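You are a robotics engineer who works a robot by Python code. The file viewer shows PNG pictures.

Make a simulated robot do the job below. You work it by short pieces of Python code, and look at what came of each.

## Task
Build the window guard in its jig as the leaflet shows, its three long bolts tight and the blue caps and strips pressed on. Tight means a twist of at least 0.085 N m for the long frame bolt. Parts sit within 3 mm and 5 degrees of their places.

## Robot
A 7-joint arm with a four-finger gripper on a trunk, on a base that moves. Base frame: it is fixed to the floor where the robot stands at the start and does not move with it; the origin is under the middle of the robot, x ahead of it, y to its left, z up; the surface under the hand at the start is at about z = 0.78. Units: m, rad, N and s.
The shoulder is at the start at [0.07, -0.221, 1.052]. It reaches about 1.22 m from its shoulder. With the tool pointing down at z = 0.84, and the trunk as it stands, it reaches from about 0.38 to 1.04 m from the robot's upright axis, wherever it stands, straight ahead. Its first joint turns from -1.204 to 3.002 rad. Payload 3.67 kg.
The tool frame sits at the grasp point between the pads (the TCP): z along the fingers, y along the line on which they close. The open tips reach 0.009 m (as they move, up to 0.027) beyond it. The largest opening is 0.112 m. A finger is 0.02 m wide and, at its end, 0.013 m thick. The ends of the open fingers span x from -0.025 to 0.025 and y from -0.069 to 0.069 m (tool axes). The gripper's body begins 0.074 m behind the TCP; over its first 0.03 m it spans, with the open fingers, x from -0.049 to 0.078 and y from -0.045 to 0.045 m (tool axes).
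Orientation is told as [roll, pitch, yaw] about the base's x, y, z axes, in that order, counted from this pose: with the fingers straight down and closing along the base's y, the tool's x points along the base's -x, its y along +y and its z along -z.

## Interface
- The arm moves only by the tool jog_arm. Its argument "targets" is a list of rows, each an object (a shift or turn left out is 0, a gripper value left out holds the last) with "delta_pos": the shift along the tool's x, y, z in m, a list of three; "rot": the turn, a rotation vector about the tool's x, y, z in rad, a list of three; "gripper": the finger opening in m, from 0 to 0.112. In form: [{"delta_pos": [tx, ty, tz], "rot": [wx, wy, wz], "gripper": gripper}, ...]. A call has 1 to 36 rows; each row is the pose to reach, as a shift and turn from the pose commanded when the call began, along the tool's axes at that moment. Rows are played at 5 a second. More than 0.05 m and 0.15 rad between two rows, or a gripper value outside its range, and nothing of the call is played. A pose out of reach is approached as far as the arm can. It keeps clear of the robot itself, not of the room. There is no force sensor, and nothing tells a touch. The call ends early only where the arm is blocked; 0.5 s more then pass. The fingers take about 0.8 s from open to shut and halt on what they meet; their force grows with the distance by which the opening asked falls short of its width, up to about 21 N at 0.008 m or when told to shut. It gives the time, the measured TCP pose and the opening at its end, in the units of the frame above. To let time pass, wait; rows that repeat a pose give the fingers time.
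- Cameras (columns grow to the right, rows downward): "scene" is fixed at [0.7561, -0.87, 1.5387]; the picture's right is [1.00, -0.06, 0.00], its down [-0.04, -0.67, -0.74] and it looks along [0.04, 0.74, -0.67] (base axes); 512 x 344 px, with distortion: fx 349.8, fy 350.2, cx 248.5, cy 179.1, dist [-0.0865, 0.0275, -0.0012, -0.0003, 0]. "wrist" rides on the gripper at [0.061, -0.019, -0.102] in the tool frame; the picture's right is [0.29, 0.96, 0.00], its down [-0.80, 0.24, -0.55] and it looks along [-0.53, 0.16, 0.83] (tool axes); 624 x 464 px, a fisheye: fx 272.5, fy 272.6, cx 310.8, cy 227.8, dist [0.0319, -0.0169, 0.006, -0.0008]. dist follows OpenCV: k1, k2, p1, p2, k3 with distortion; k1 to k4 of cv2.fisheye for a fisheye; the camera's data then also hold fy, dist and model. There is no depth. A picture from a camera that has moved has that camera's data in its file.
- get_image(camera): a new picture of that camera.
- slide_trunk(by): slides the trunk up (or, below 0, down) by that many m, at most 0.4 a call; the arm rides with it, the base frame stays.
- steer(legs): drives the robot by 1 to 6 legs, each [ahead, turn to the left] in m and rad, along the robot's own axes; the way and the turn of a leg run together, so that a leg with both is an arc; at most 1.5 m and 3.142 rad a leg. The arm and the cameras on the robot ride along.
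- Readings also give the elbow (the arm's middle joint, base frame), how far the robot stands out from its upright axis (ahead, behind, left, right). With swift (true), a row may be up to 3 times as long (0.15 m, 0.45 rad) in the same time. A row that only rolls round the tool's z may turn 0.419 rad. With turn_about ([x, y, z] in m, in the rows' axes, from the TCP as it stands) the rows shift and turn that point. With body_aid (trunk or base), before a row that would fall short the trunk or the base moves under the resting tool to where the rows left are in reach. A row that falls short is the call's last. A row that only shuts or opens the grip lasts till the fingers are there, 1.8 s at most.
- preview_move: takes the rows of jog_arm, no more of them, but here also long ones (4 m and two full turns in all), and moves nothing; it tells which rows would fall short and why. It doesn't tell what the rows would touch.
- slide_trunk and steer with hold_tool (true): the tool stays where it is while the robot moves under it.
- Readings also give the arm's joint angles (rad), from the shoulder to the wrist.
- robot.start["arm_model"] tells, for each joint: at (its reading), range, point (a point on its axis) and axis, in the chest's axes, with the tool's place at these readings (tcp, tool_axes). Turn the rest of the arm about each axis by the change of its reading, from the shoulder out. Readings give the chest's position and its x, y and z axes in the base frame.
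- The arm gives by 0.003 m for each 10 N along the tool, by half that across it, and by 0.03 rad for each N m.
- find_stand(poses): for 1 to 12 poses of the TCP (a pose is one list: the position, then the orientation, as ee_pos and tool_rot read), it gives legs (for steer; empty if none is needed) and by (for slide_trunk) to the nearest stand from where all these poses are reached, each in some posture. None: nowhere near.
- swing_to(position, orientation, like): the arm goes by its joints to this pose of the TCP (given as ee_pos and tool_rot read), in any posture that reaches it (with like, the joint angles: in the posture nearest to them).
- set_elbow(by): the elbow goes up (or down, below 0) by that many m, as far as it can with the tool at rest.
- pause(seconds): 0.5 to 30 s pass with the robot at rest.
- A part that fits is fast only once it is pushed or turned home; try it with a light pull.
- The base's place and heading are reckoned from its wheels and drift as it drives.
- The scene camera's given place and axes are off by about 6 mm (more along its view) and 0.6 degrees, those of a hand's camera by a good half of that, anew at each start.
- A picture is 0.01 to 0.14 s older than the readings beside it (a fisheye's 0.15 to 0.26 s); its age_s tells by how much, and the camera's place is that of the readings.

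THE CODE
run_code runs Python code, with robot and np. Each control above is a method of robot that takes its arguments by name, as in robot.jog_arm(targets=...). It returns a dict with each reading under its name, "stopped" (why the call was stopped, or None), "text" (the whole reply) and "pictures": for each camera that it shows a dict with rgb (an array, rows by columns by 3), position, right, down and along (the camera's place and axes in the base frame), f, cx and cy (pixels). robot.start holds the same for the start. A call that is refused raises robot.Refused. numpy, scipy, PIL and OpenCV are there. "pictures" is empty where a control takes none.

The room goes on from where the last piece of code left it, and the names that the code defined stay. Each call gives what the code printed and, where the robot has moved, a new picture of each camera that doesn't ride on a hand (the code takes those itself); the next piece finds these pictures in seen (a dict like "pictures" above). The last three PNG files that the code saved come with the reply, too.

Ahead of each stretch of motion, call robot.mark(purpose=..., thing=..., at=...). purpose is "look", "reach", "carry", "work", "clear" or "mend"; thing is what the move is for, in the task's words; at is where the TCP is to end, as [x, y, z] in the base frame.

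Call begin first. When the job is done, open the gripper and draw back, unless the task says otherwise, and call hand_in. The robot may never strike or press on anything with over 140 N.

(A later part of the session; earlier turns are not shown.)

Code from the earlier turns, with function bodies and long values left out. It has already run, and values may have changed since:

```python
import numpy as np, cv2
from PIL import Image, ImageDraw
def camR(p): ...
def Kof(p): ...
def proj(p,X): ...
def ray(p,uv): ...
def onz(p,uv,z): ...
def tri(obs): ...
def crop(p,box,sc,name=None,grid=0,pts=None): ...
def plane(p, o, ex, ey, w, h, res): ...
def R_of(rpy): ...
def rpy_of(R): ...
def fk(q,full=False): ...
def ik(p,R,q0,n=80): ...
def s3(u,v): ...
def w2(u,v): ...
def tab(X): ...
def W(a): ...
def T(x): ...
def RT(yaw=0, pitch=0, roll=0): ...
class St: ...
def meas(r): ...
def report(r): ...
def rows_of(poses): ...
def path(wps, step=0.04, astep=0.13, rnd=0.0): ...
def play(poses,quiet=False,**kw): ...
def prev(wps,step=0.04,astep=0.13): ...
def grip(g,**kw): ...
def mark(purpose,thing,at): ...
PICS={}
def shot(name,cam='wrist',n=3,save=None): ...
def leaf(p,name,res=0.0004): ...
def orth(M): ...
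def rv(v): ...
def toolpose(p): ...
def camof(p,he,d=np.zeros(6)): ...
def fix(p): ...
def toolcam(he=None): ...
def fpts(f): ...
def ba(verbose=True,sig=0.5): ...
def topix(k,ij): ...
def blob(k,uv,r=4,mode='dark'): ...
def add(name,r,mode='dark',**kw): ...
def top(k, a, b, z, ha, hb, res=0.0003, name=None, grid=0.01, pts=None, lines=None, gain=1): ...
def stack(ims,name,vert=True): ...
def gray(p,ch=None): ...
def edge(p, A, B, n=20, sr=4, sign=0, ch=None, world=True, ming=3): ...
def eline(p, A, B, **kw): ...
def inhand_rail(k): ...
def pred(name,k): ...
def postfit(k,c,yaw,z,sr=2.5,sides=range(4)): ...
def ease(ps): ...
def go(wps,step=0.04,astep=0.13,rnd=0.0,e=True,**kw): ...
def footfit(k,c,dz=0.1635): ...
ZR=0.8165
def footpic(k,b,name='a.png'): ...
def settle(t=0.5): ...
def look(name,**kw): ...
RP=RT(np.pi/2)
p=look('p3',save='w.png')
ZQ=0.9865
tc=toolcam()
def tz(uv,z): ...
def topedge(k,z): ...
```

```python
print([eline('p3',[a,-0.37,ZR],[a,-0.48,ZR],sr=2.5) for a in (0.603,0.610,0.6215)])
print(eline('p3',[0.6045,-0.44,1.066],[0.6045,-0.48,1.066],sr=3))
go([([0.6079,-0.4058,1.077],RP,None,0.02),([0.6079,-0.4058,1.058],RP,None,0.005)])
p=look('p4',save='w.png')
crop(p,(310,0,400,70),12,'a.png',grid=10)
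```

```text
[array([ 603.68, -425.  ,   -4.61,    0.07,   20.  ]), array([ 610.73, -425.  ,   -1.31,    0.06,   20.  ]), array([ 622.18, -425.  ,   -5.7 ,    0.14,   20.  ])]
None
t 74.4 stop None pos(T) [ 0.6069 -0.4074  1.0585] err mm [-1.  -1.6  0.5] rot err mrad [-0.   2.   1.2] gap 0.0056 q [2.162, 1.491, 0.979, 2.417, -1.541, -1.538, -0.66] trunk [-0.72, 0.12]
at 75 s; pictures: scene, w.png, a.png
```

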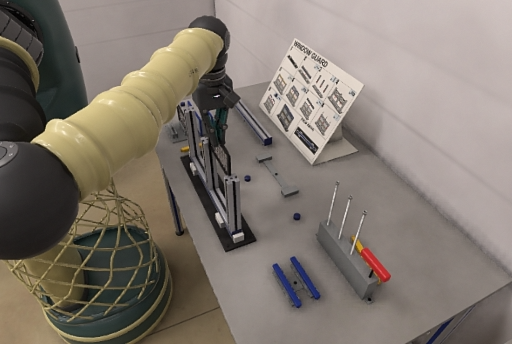

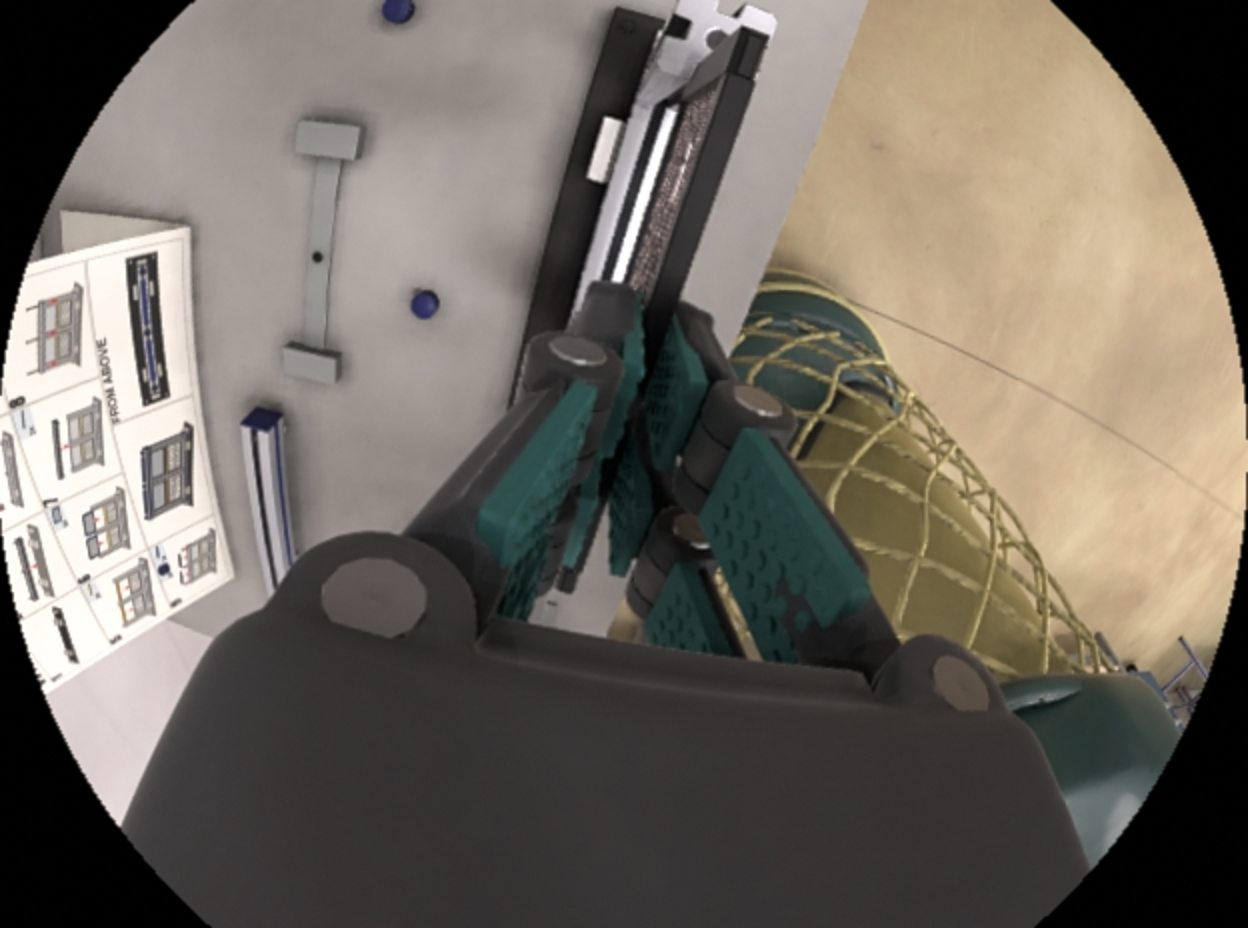

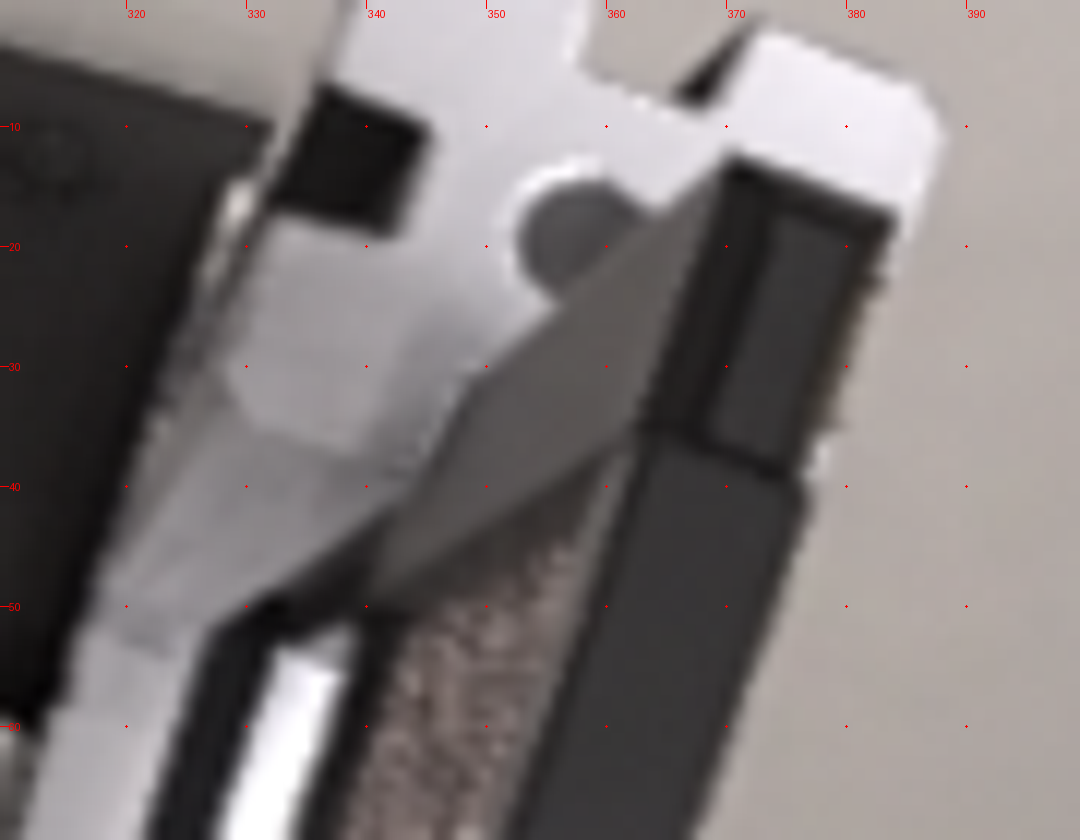

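```python
go([([0.6081,-0.4047,1.04],RP,None,0.01),([0.6083,-0.4045,0.915],RP,None,0.016),([0.6083,-0.4045,0.893],RP,None,0.006)])
p=look('p5',save='w.png')
crop(p,(310,0,400,70),12,'a.png',grid=10)
```

```text
t 78.0 stop None pos(T) [ 0.6069 -0.4044  0.8989] err mm [-1.4  0.1  5.9] rot err mrad [ 1.  -2.   1.2] gap 0.0051 q [1.902, 1.415, 0.824, 2.36, -1.841, -1.241, -0.6] trunk [-0.72, 0.12]
at 79 s; pictures: scene, w.png, a.png
```

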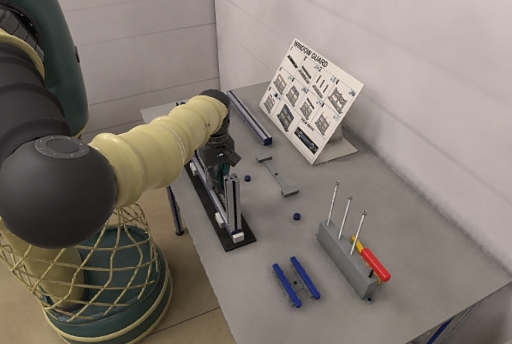

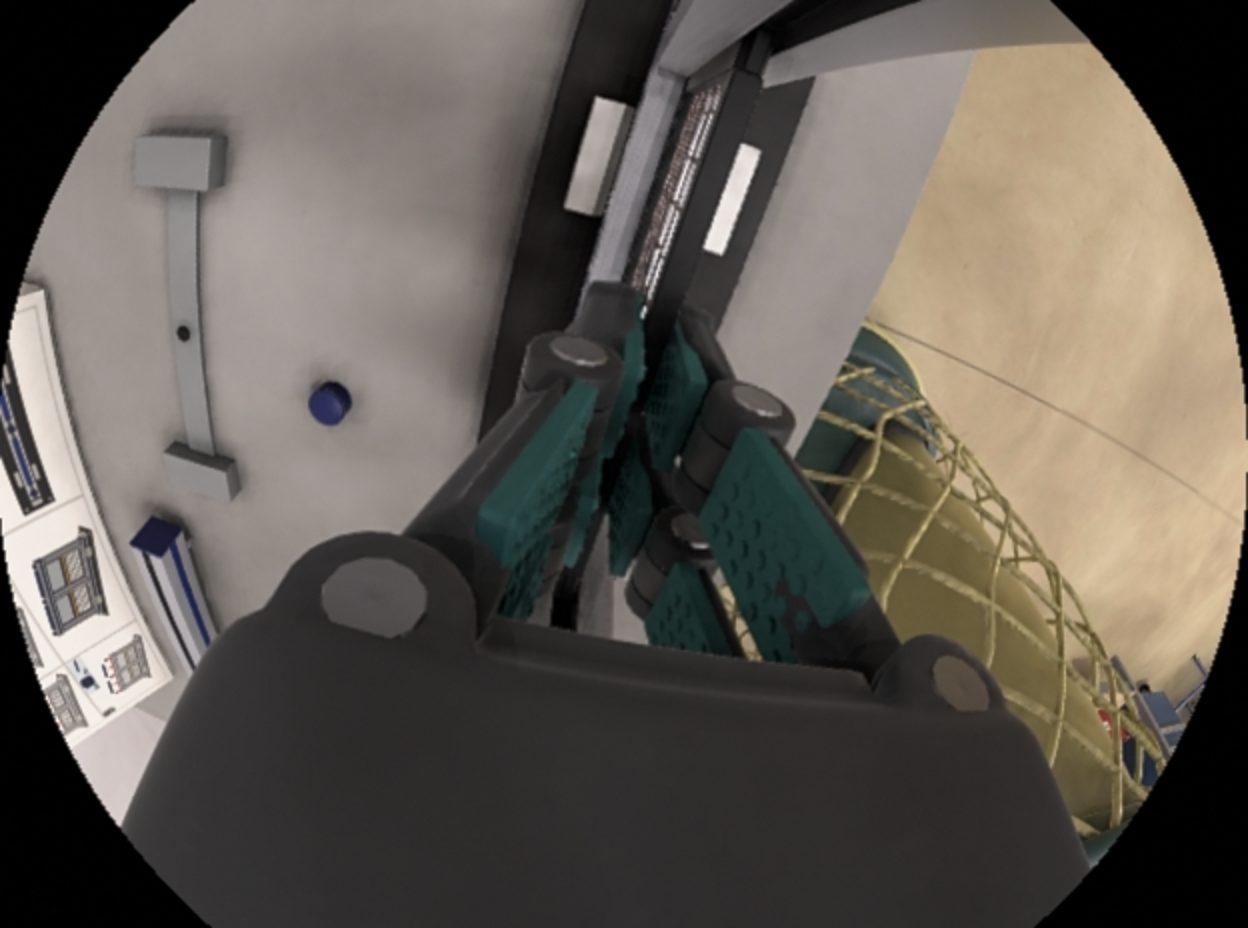

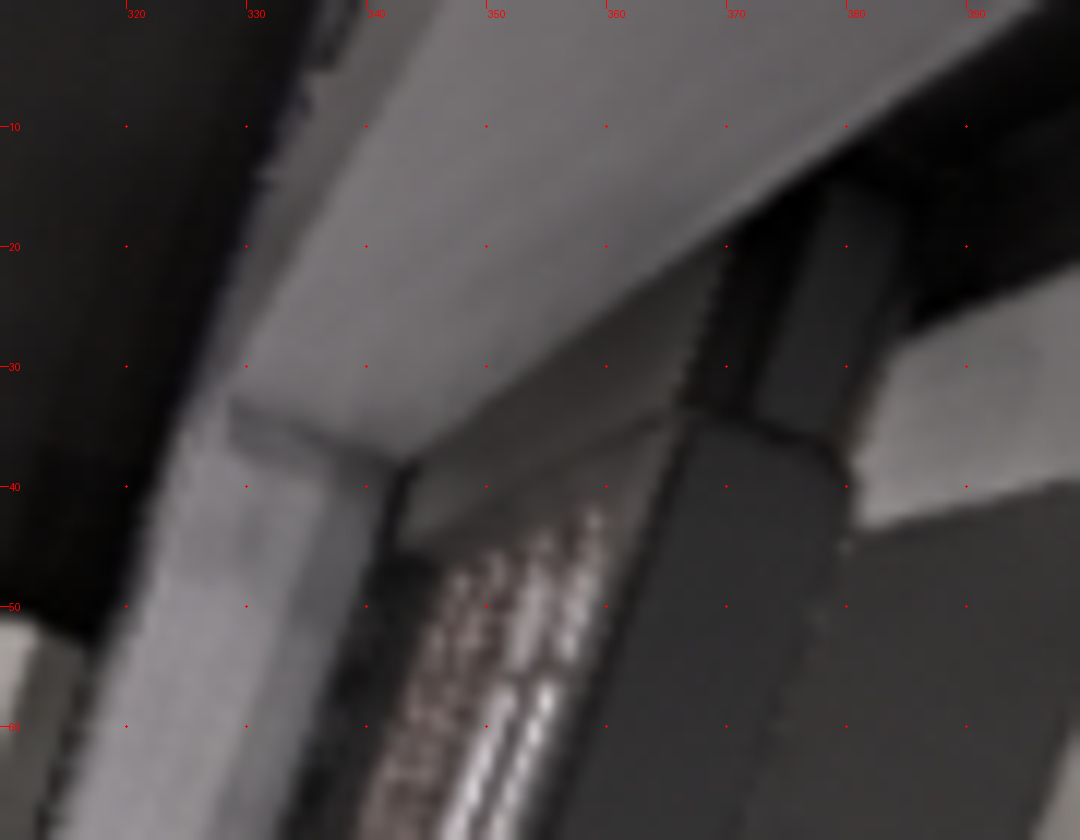

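```python
def t3(**kw):
    X,e=tri([(PICS[k],np.array(v,float)) for k,v in kw.items()]); return T(X),e
print('mesh2 top R',t3(o4=(420,190.5),n4=(516,227),w1=(376,13.3),p1=w2(556,24),w0=(468,145.3)))
print('mesh2 bot R',t3(o4=(400.7,164.5),n4=(490,200.3),w1=(365,21.5),w0=(448,133)))
print('mesh2 top L',t3(o4=(510.8,224),n4=(564,248),w1=(473,61.5),w0=(537,149.3)))
print('pane1 top L',t3(o4=(491.3,249.3),n4=(547,267),w1=(460.7,89.2),p1=w2(353,418),p2=w2(283,513)))
print('pane2 top L',t3(o4=(473.5,273.3),n4=(532,285.5),w1=(448.8,117),p1=w2(257,393),p2=w2(170,477)))
print('pane2 bot R',t3(n4=(461.5,246),w1=(345.5,75.5),w0=(441.3,180)))
crop(PICS['p5'],(255,255,335,325),12,'a.png',grid=10)
im=crop(PICS['p5'],(280,10,400,160),8,grid=10); Image.fromarray((255*(np.array(im)/255.)**0.55).astype(np.uint8)).save('b.png')
im=crop(PICS['r3'],(60,200,120,330),8,grid=10); im2=crop(PICS['o4'],(350,105,400,165),17,grid=10); stack([im,im2],'c.png',False)
```

```text
mesh2 top R (array([ 0.6257, -0.0377,  0.8602]), [array([ 0.3, -0.4]), array([-0.1, -0.3]), array([-0.7, -0.7]), array([-3.6,  0.2]), array([ 0.4, -0.3])])
mesh2 bot R (array([ 0.6261, -0.0366,  0.787 ]), [array([0.1, 0.8]), array([-0.3,  0.3]), array([-0.1, -0.1]), array([ 0. , -0.8])])
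mesh2 top L (array([0.6255, 0.1114, 0.8603]), [array([0.2, 0.4]), array([-0.8, -0. ]), array([ 0.5, -0.6]), array([ 0.1, -0. ])])
pane1 top L (array([0.6704, 0.1123, 0.8553]), [array([ 0.1, -0.1]), array([-0.4, -0.4]), array([ 0.4, -0.6]), array([-0.9,  0.9]), array([-1.1, -0.4])])
pane2 top L (array([0.7151, 0.1118, 0.8556]), [array([0.1, 0.2]), array([-0.7,  0. ]), array([ 0.4, -0.7]), array([-0.6,  0.9]), array([ 0.1, -0.3])])
pane2 bot R (array([ 0.7164, -0.0374,  0.7881]), [array([-0.7,  0.6]), array([ 0.3, -0.4]), array([ 0.3, -0.3])])
at 79 s; pictures: a.png, b.png, c.png
```

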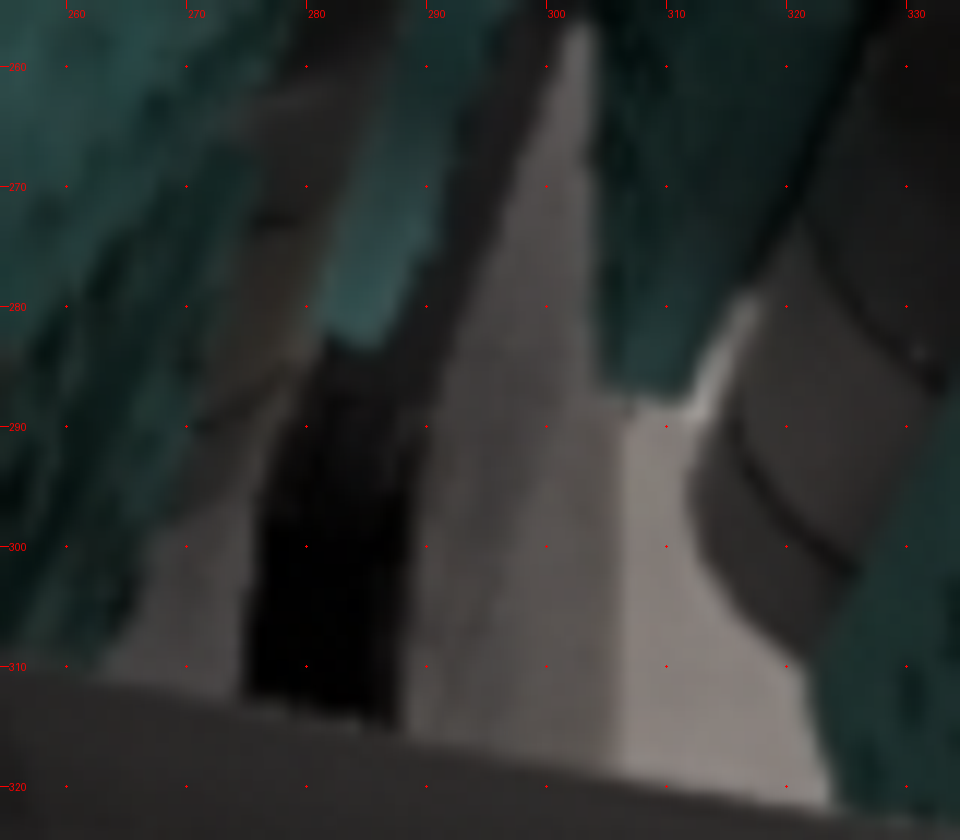

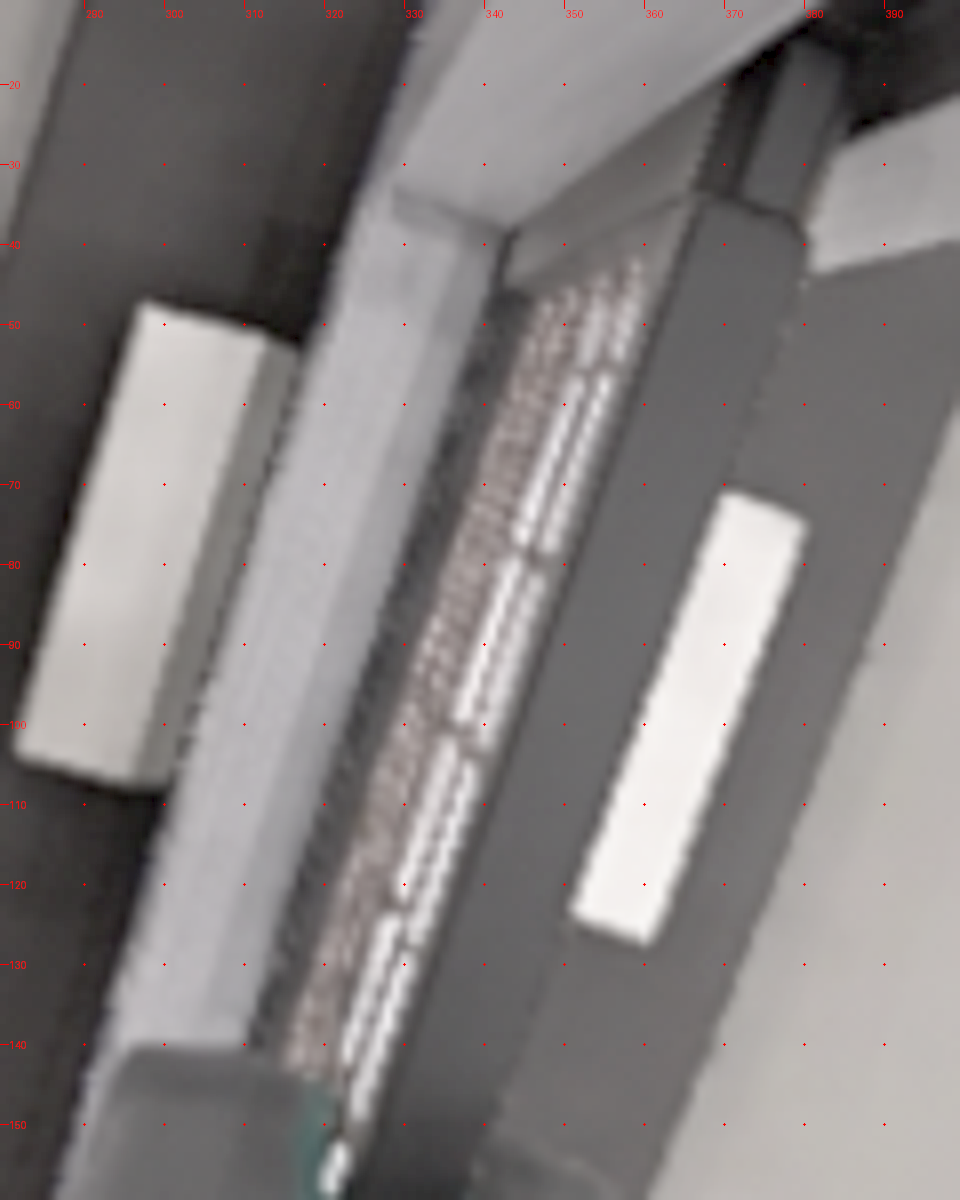

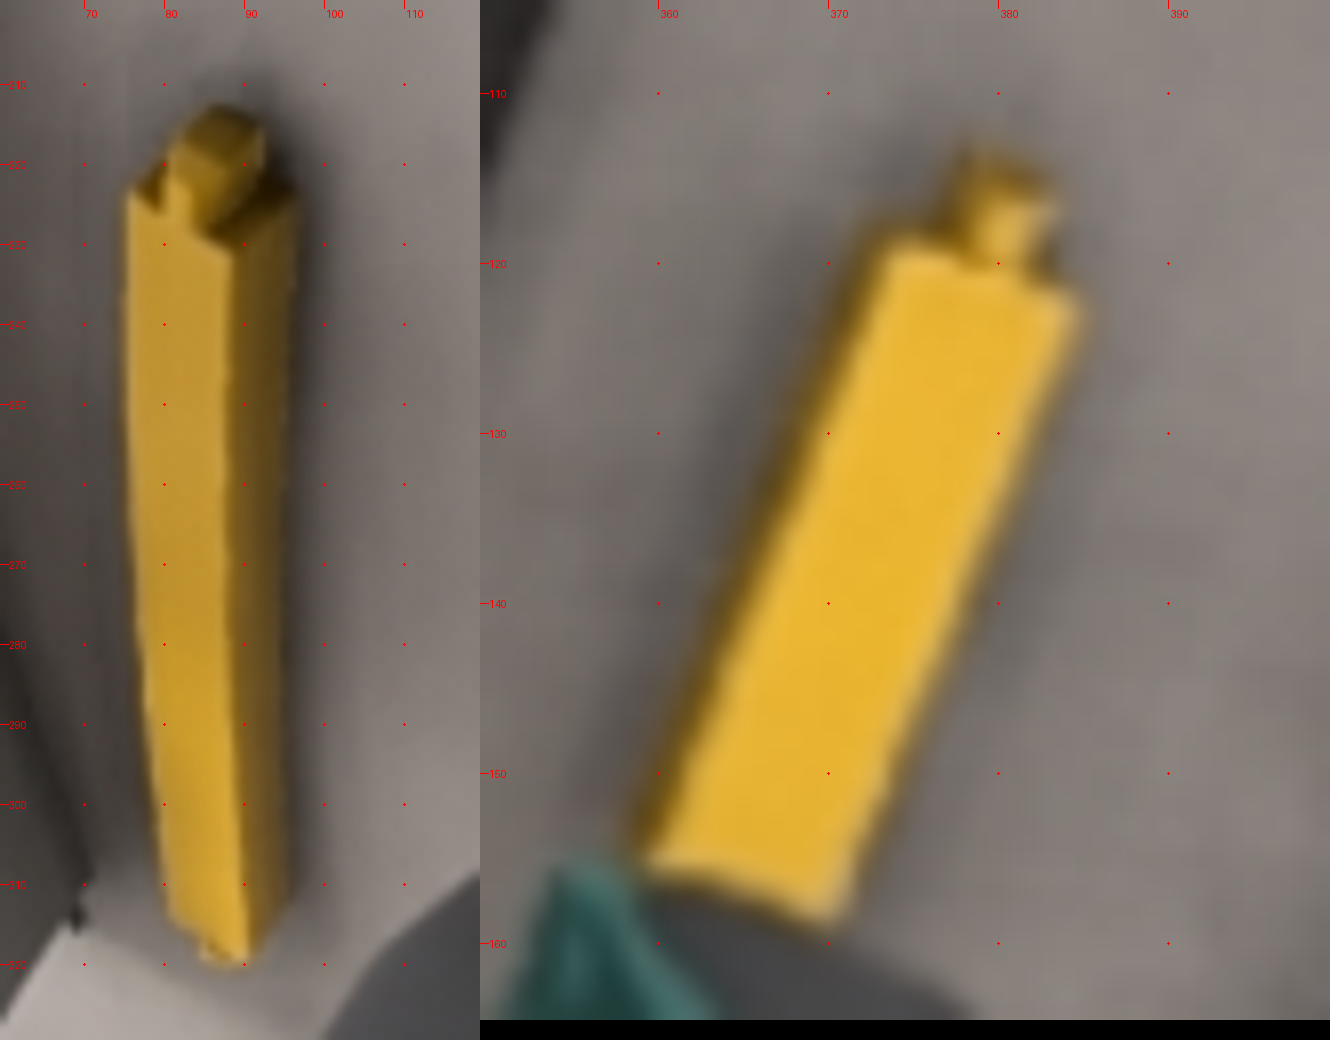

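```python
mark('clear','mesh panel',[0.607,-0.4045,1.03])
play([[W([0.6083,-0.4045,0.897]),RP,0.030]],quiet=True)
mark('reach','mesh panel',[0.6255,0.051,0.866])
go([([0.6083,-0.4045,1.0],RP,0.030,0.03),([0.6085,-0.395,1.045],RP,0.030,0.03),([0.62,-0.07,1.045],RP,0.030,0.045),([0.627,0.051,0.97],RP,0.030),([0.627,0.051,0.915],RP,0.030,0.03)],rnd=0.008)
p=look('q1',save='w.png'); shot('s9','scene',8)
top('q1',0.64,0.04,0.8615,0.05,0.10,res=0.00015,name='c.png')
```

```text
t 84.2 stop None pos(T) [0.6253 0.0502 0.9149] err mm [-1.7 -0.8 -0.1] rot err mrad [ 1.  -2.   1.2] gap 0.0299 q [1.752, 0.309, 1.093, 2.187, -1.677, -1.126, 0.29] trunk [-0.72, 0.12]
at 85 s; pictures: scene, w.png, c.png
```

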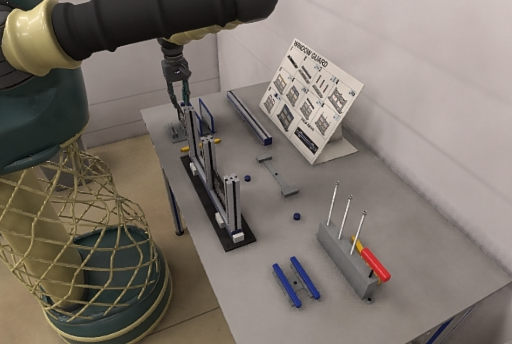

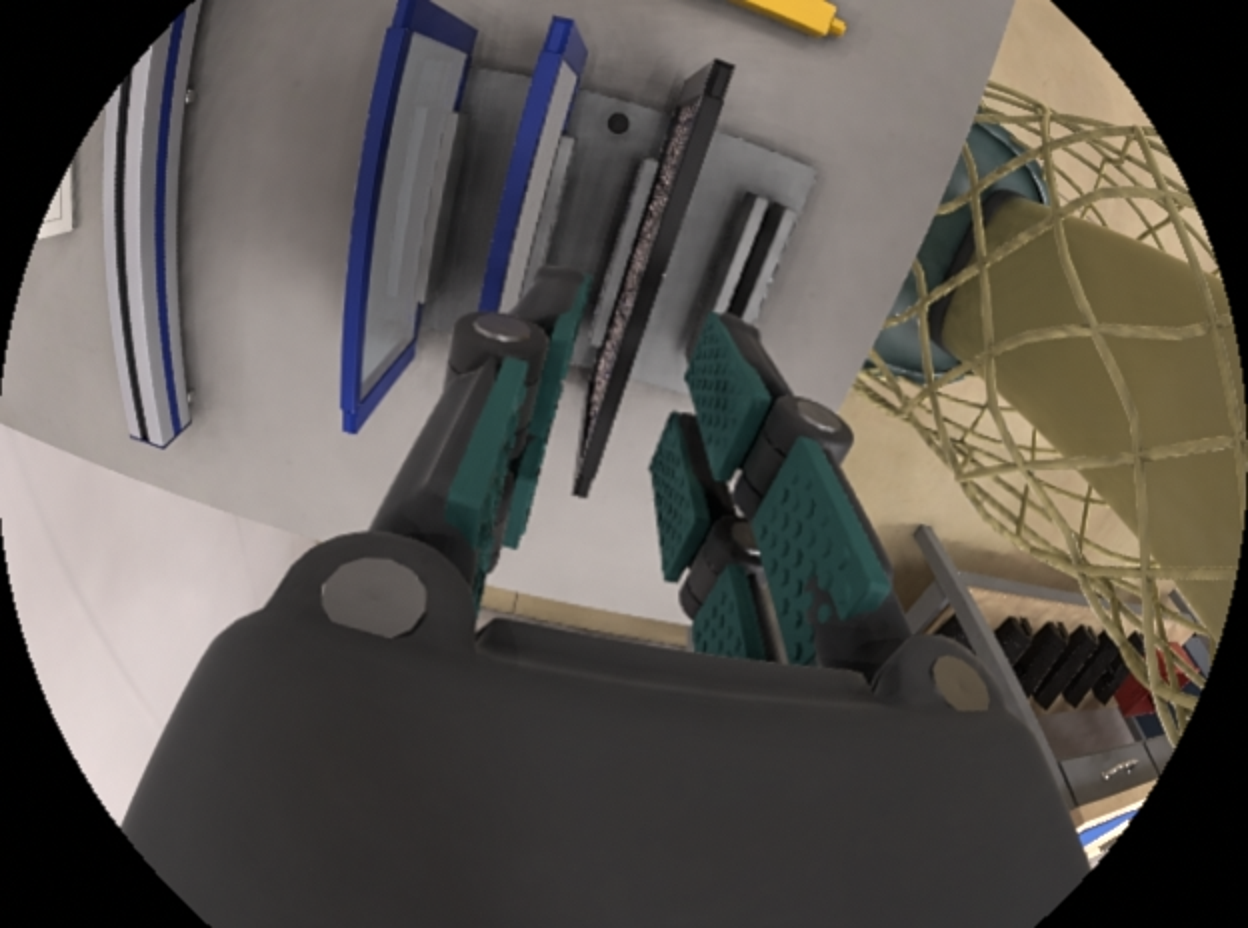

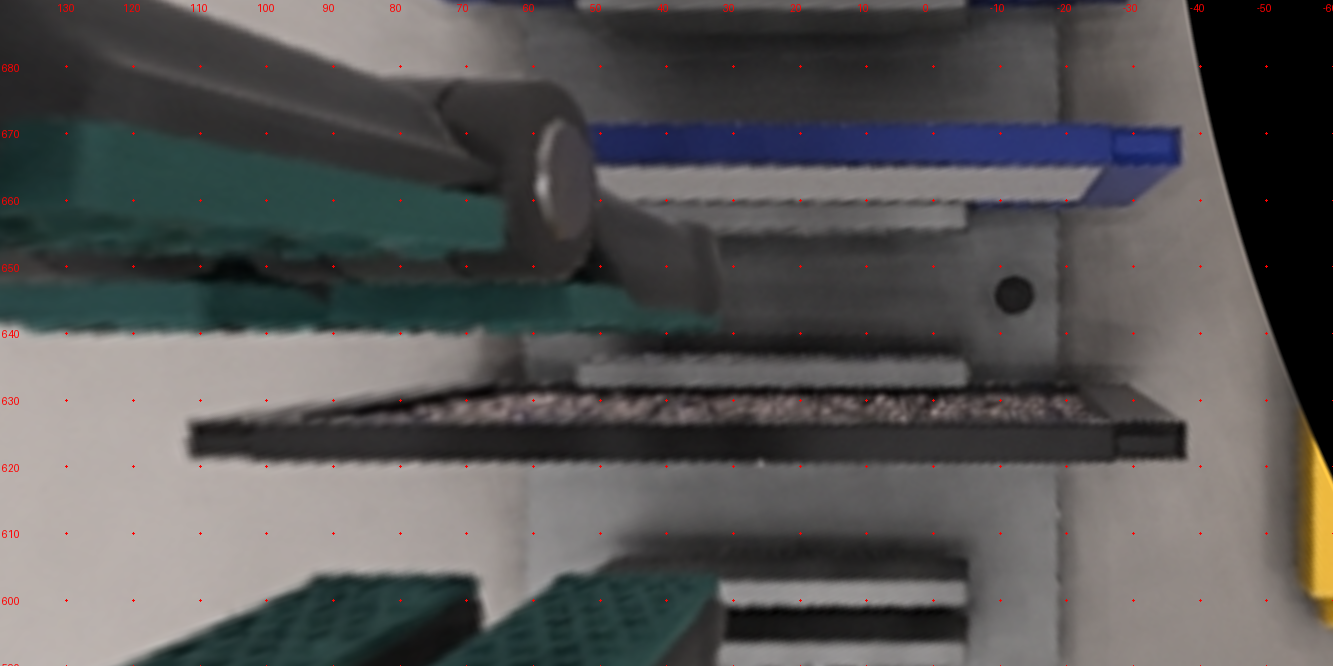

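```python
go([([0.6258,0.0514,0.866],RP,0.026,0.025)])
grip(0.0)
p=look('q2')
mark('carry','mesh panel',[0.607,-0.2345,0.899])
go([([0.6258,0.0514,0.90],RP,None,0.012),([0.6255,0.045,1.06],RP),([0.62,-0.02,1.105],RP),([0.6083,-0.222,1.10],RP),([0.6083,-0.2345,1.08],RP,None,0.02)],rnd=0.008)
p=look('q3',save='w.png')
def panelpic(k,b,dzb,dzt):
    z=T(toolpose(PICS[k])[0])[2]
    stack([top(k,0.607,b,ZQ,0.022,0.105,res=0.00015,grid=0.005),top(k,0.607,b,z-dzb,0.022,0.105,res=0.00015,grid=0.005),top(k,0.607,b,z-dzt,0.022,0.105,res=0.00015,grid=0.005)],'c.png')
panelpic('q3',-0.25,0.085,0.0065)
stack([crop(PICS['q2'],(320,0,395,70),9,grid=10),crop(p,(320,0,395,70),9,grid=10)],'a.png',False)
```

```text
t 85.6 stop None pos(T) [0.624  0.049  0.8655] err mm [-1.8 -2.4 -0.5] rot err mrad [ 1.  -2.   1.2] gap 0.0262 q [1.686, 0.288, 1.04, 2.154, -1.765, -1.096, 0.312] trunk [-0.72, 0.12]
t 86.4 stop None pos(T) [0.624  0.0487 0.8654] err mm [-1.8 -2.7 -0.6] rot err mrad [ 1.  -2.   1.2] gap 0.0051 q [1.686, 0.288, 1.04, 2.154, -1.765, -1.094, 0.312] trunk [-0.72, 0.12]
t 91.0 stop None pos(T) [ 0.6052 -0.2372  1.0807] err mm [-3.1 -2.7  0.7] rot err mrad [ 4.  -1.   1.2] gap 0.0051 q [2.028, 1.08, 1.147, 2.487, -1.456, -1.393, -0.22] trunk [-0.72, 0.12]
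at 91 s; pictures: scene, w.png, c.png, a.png
```

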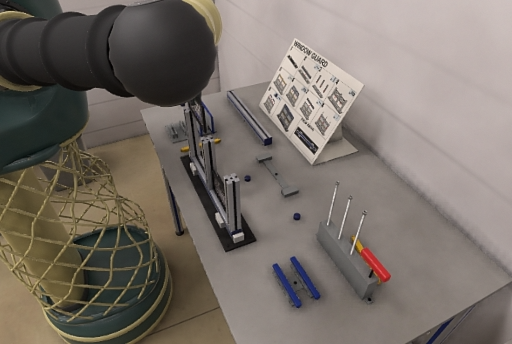

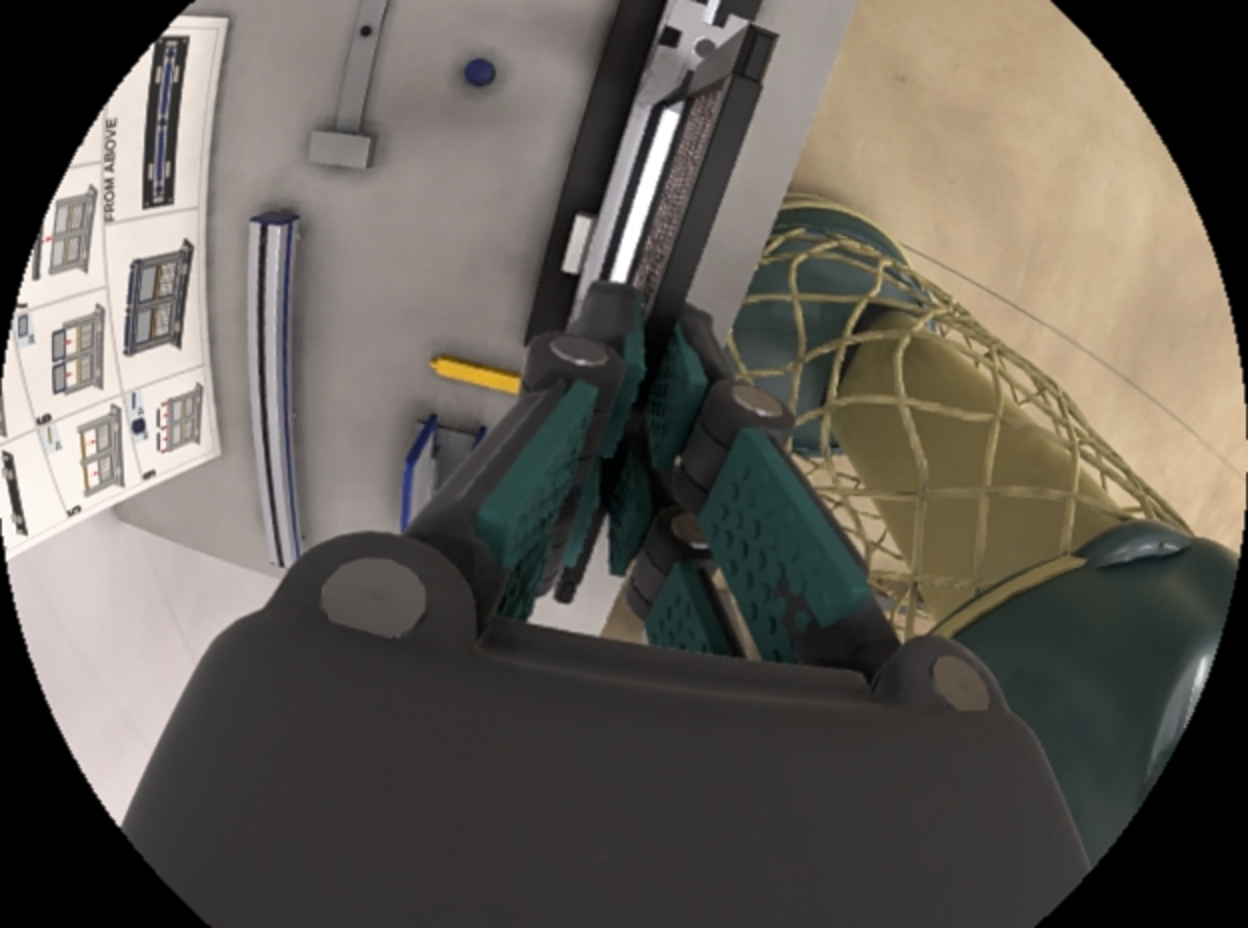

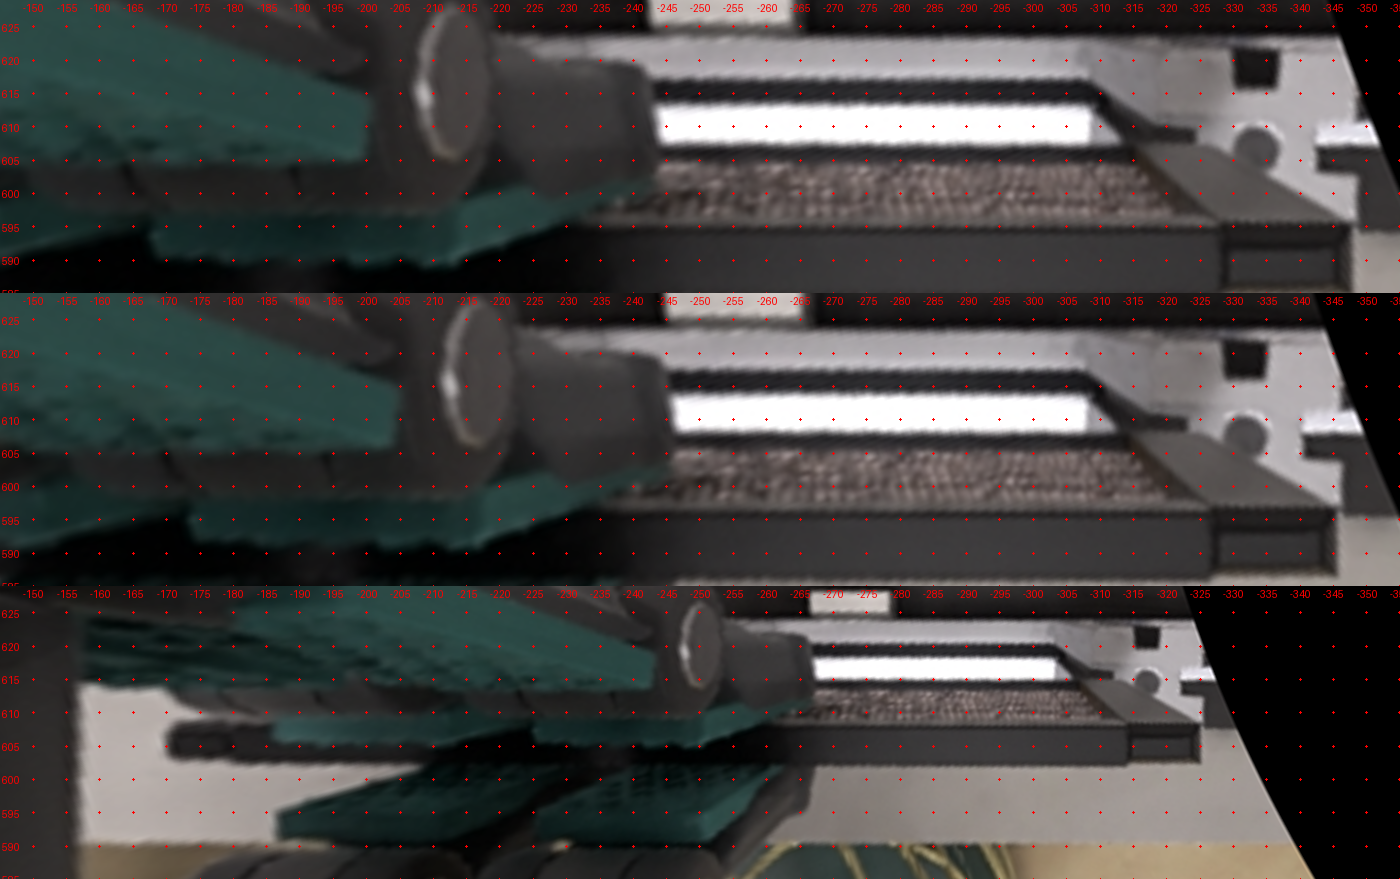

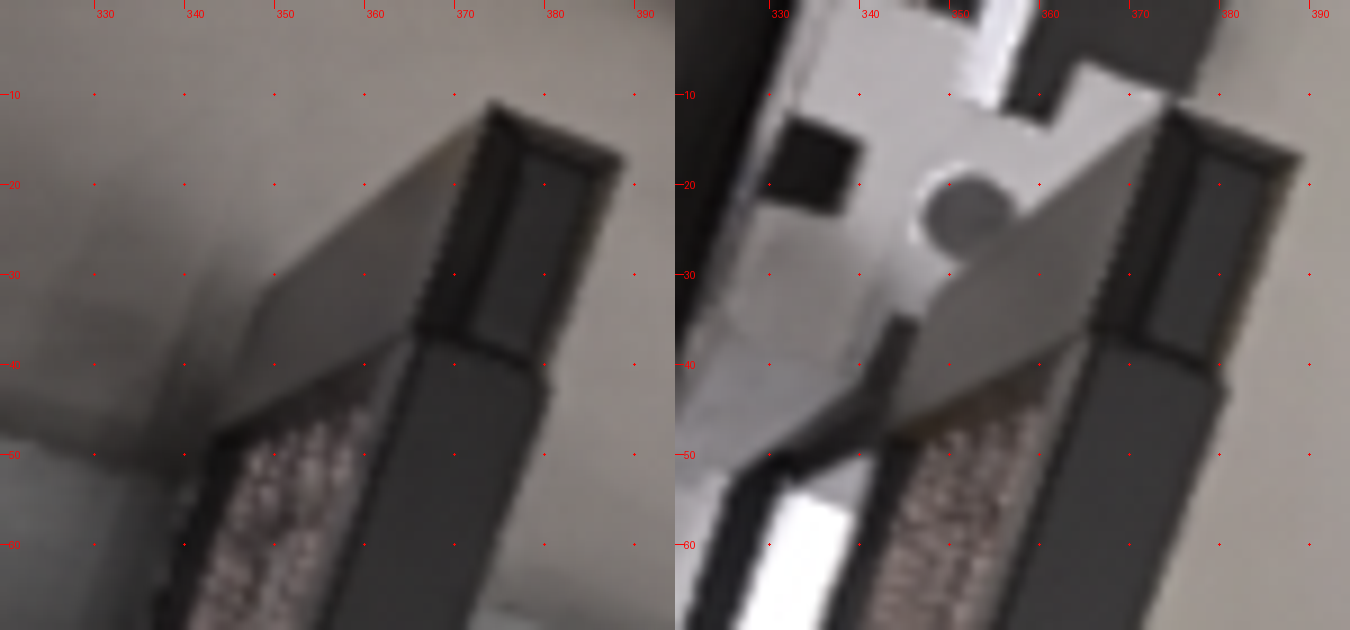

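```python
def cornerpos(k,uv,depth):
    z=T(toolpose(PICS[k])[0])[2]; return T(onz(PICS[k],uv,z-depth))
go([([0.6088,-0.2338,1.071],RP,None,0.005)])
p=look('q4')
print('stile corner',cornerpos('q4',(348.5,32),0.0795))
stack([top('q4',0.607,-0.325,ZQ,0.02,0.025,res=0.00006,grid=0.005),crop(p,(320,0,395,70),9,grid=10)],'a.png',False)
```

```text
t 92.5 stop None pos(T) [ 0.6075 -0.235   1.0695] err mm [-1.3 -1.2 -1.5] rot err mrad [ 4.  -3.   1.2] gap 0.0051 q [2.014, 1.073, 1.131, 2.485, -1.48, -1.379, -0.215] trunk [-0.72, 0.12]
stile corner [ 0.6099 -0.3238  0.9905]
at 93 s; pictures: scene, a.png
```

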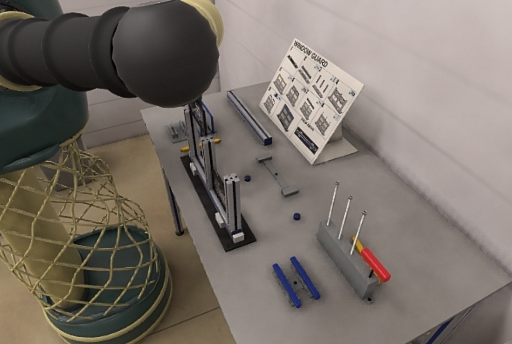

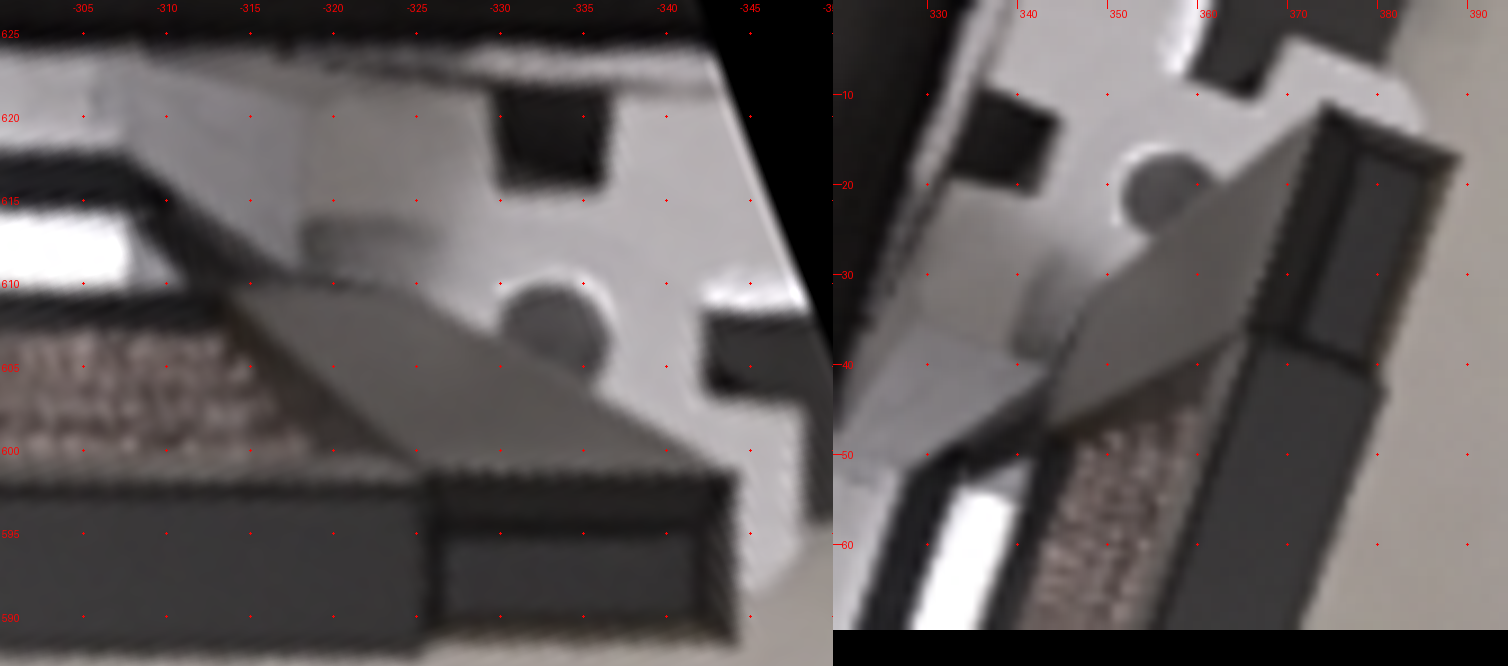

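```python
def same(k1,k2,box):
    x0,y0,x1,y1=box; a=gray(PICS[k1])[y0:y1,x0:x1].astype(np.float32); b=gray(PICS[k2])[y0-8:y1+8,x0-8:x1+8].astype(np.float32)
    s=cv2.matchTemplate(b,a,cv2.TM_CCOEFF_NORMED); _,mx,_,l=cv2.minMaxLoc(s); return np.array(l)-8,round(mx,2)
r=go([([0.6083,-0.2329,1.070],RP,None,0.005),([0.6083,-0.2329,1.052],RP,None,0.005)])
p=look('q5'); sh=same('q4','q5',(362,18,378,45)); print(sh)
dz=T(meas(St.last)[0])[2]-1.052
if np.abs(sh[0]).max()<=1 and dz<0.0025:
    go([([0.6083,-0.2333,0.915],RP,None,0.016),([0.6083,-0.2333,0.8955],RP,None,0.006)])
    p=look('q6')
crop(p,(0,0,624,464),2,'w.png')
```

```text
t 94.3 stop None pos(T) [ 0.6066 -0.2339  1.053 ] err mm [-1.7 -1.   1. ] rot err mrad [ 4.  -3.   1.2] gap 0.0051 q [1.993, 1.065, 1.108, 2.489, -1.518, -1.356, -0.201] trunk [-0.72, 0.12]
(array([0, 0]), 0.92)
t 97.9 stop None pos(T) [ 0.6062 -0.2341  0.8975] err mm [-2.1 -0.8  2. ] rot err mrad [ 2.  -1.   1.2] gap 0.0051 q [1.758, 1.002, 0.955, 2.428, -1.864, -1.197, -0.12] trunk [-0.72, 0.12]
at 98 s; pictures: scene, w.png
```

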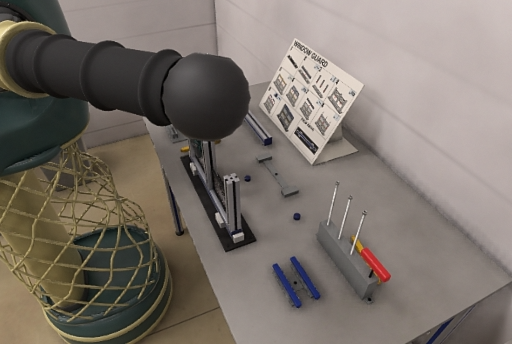

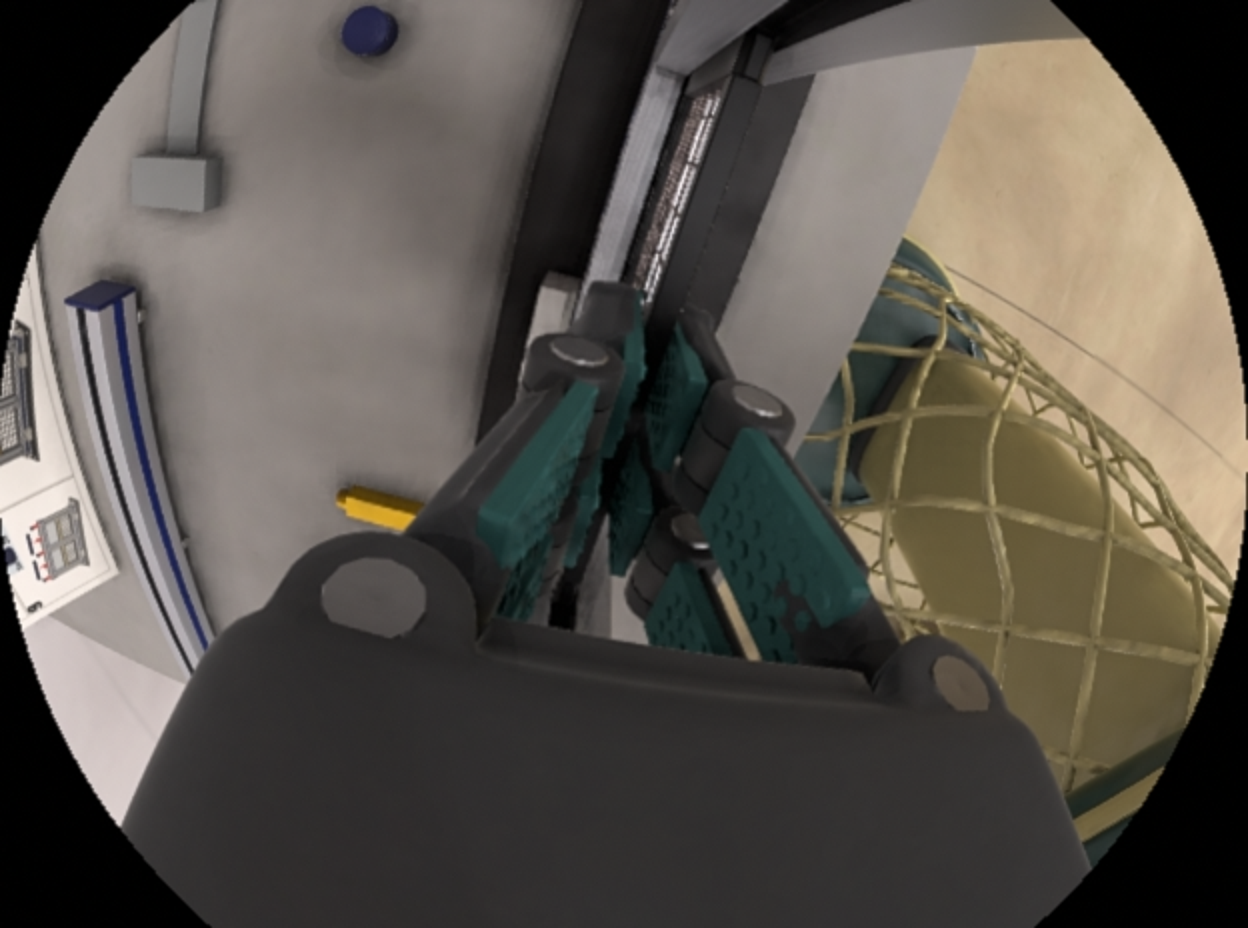

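```python
stack([top(k,0.65,-0.085,0.7915,0.09,0.03,res=0.0002) for k in ('w0','n6','o4','o1','q1')],'a.png',False)
stack([top(k,0.89,-0.70,0.7915,0.03,0.10,res=0.00015) for k in ('n1','r3','m1')],'b.png')
im=crop(PICS['s5'],(235,80,295,175),8,grid=10); im2=crop(PICS['s8'],(125,0,215,110),7,grid=10);  im3=crop(PICS['s9'],(150,20,220,130),7,grid=10); stack([im,im3],'c.png',False)
```

```text
at 98 s; pictures: a.png, b.png, c.png
```

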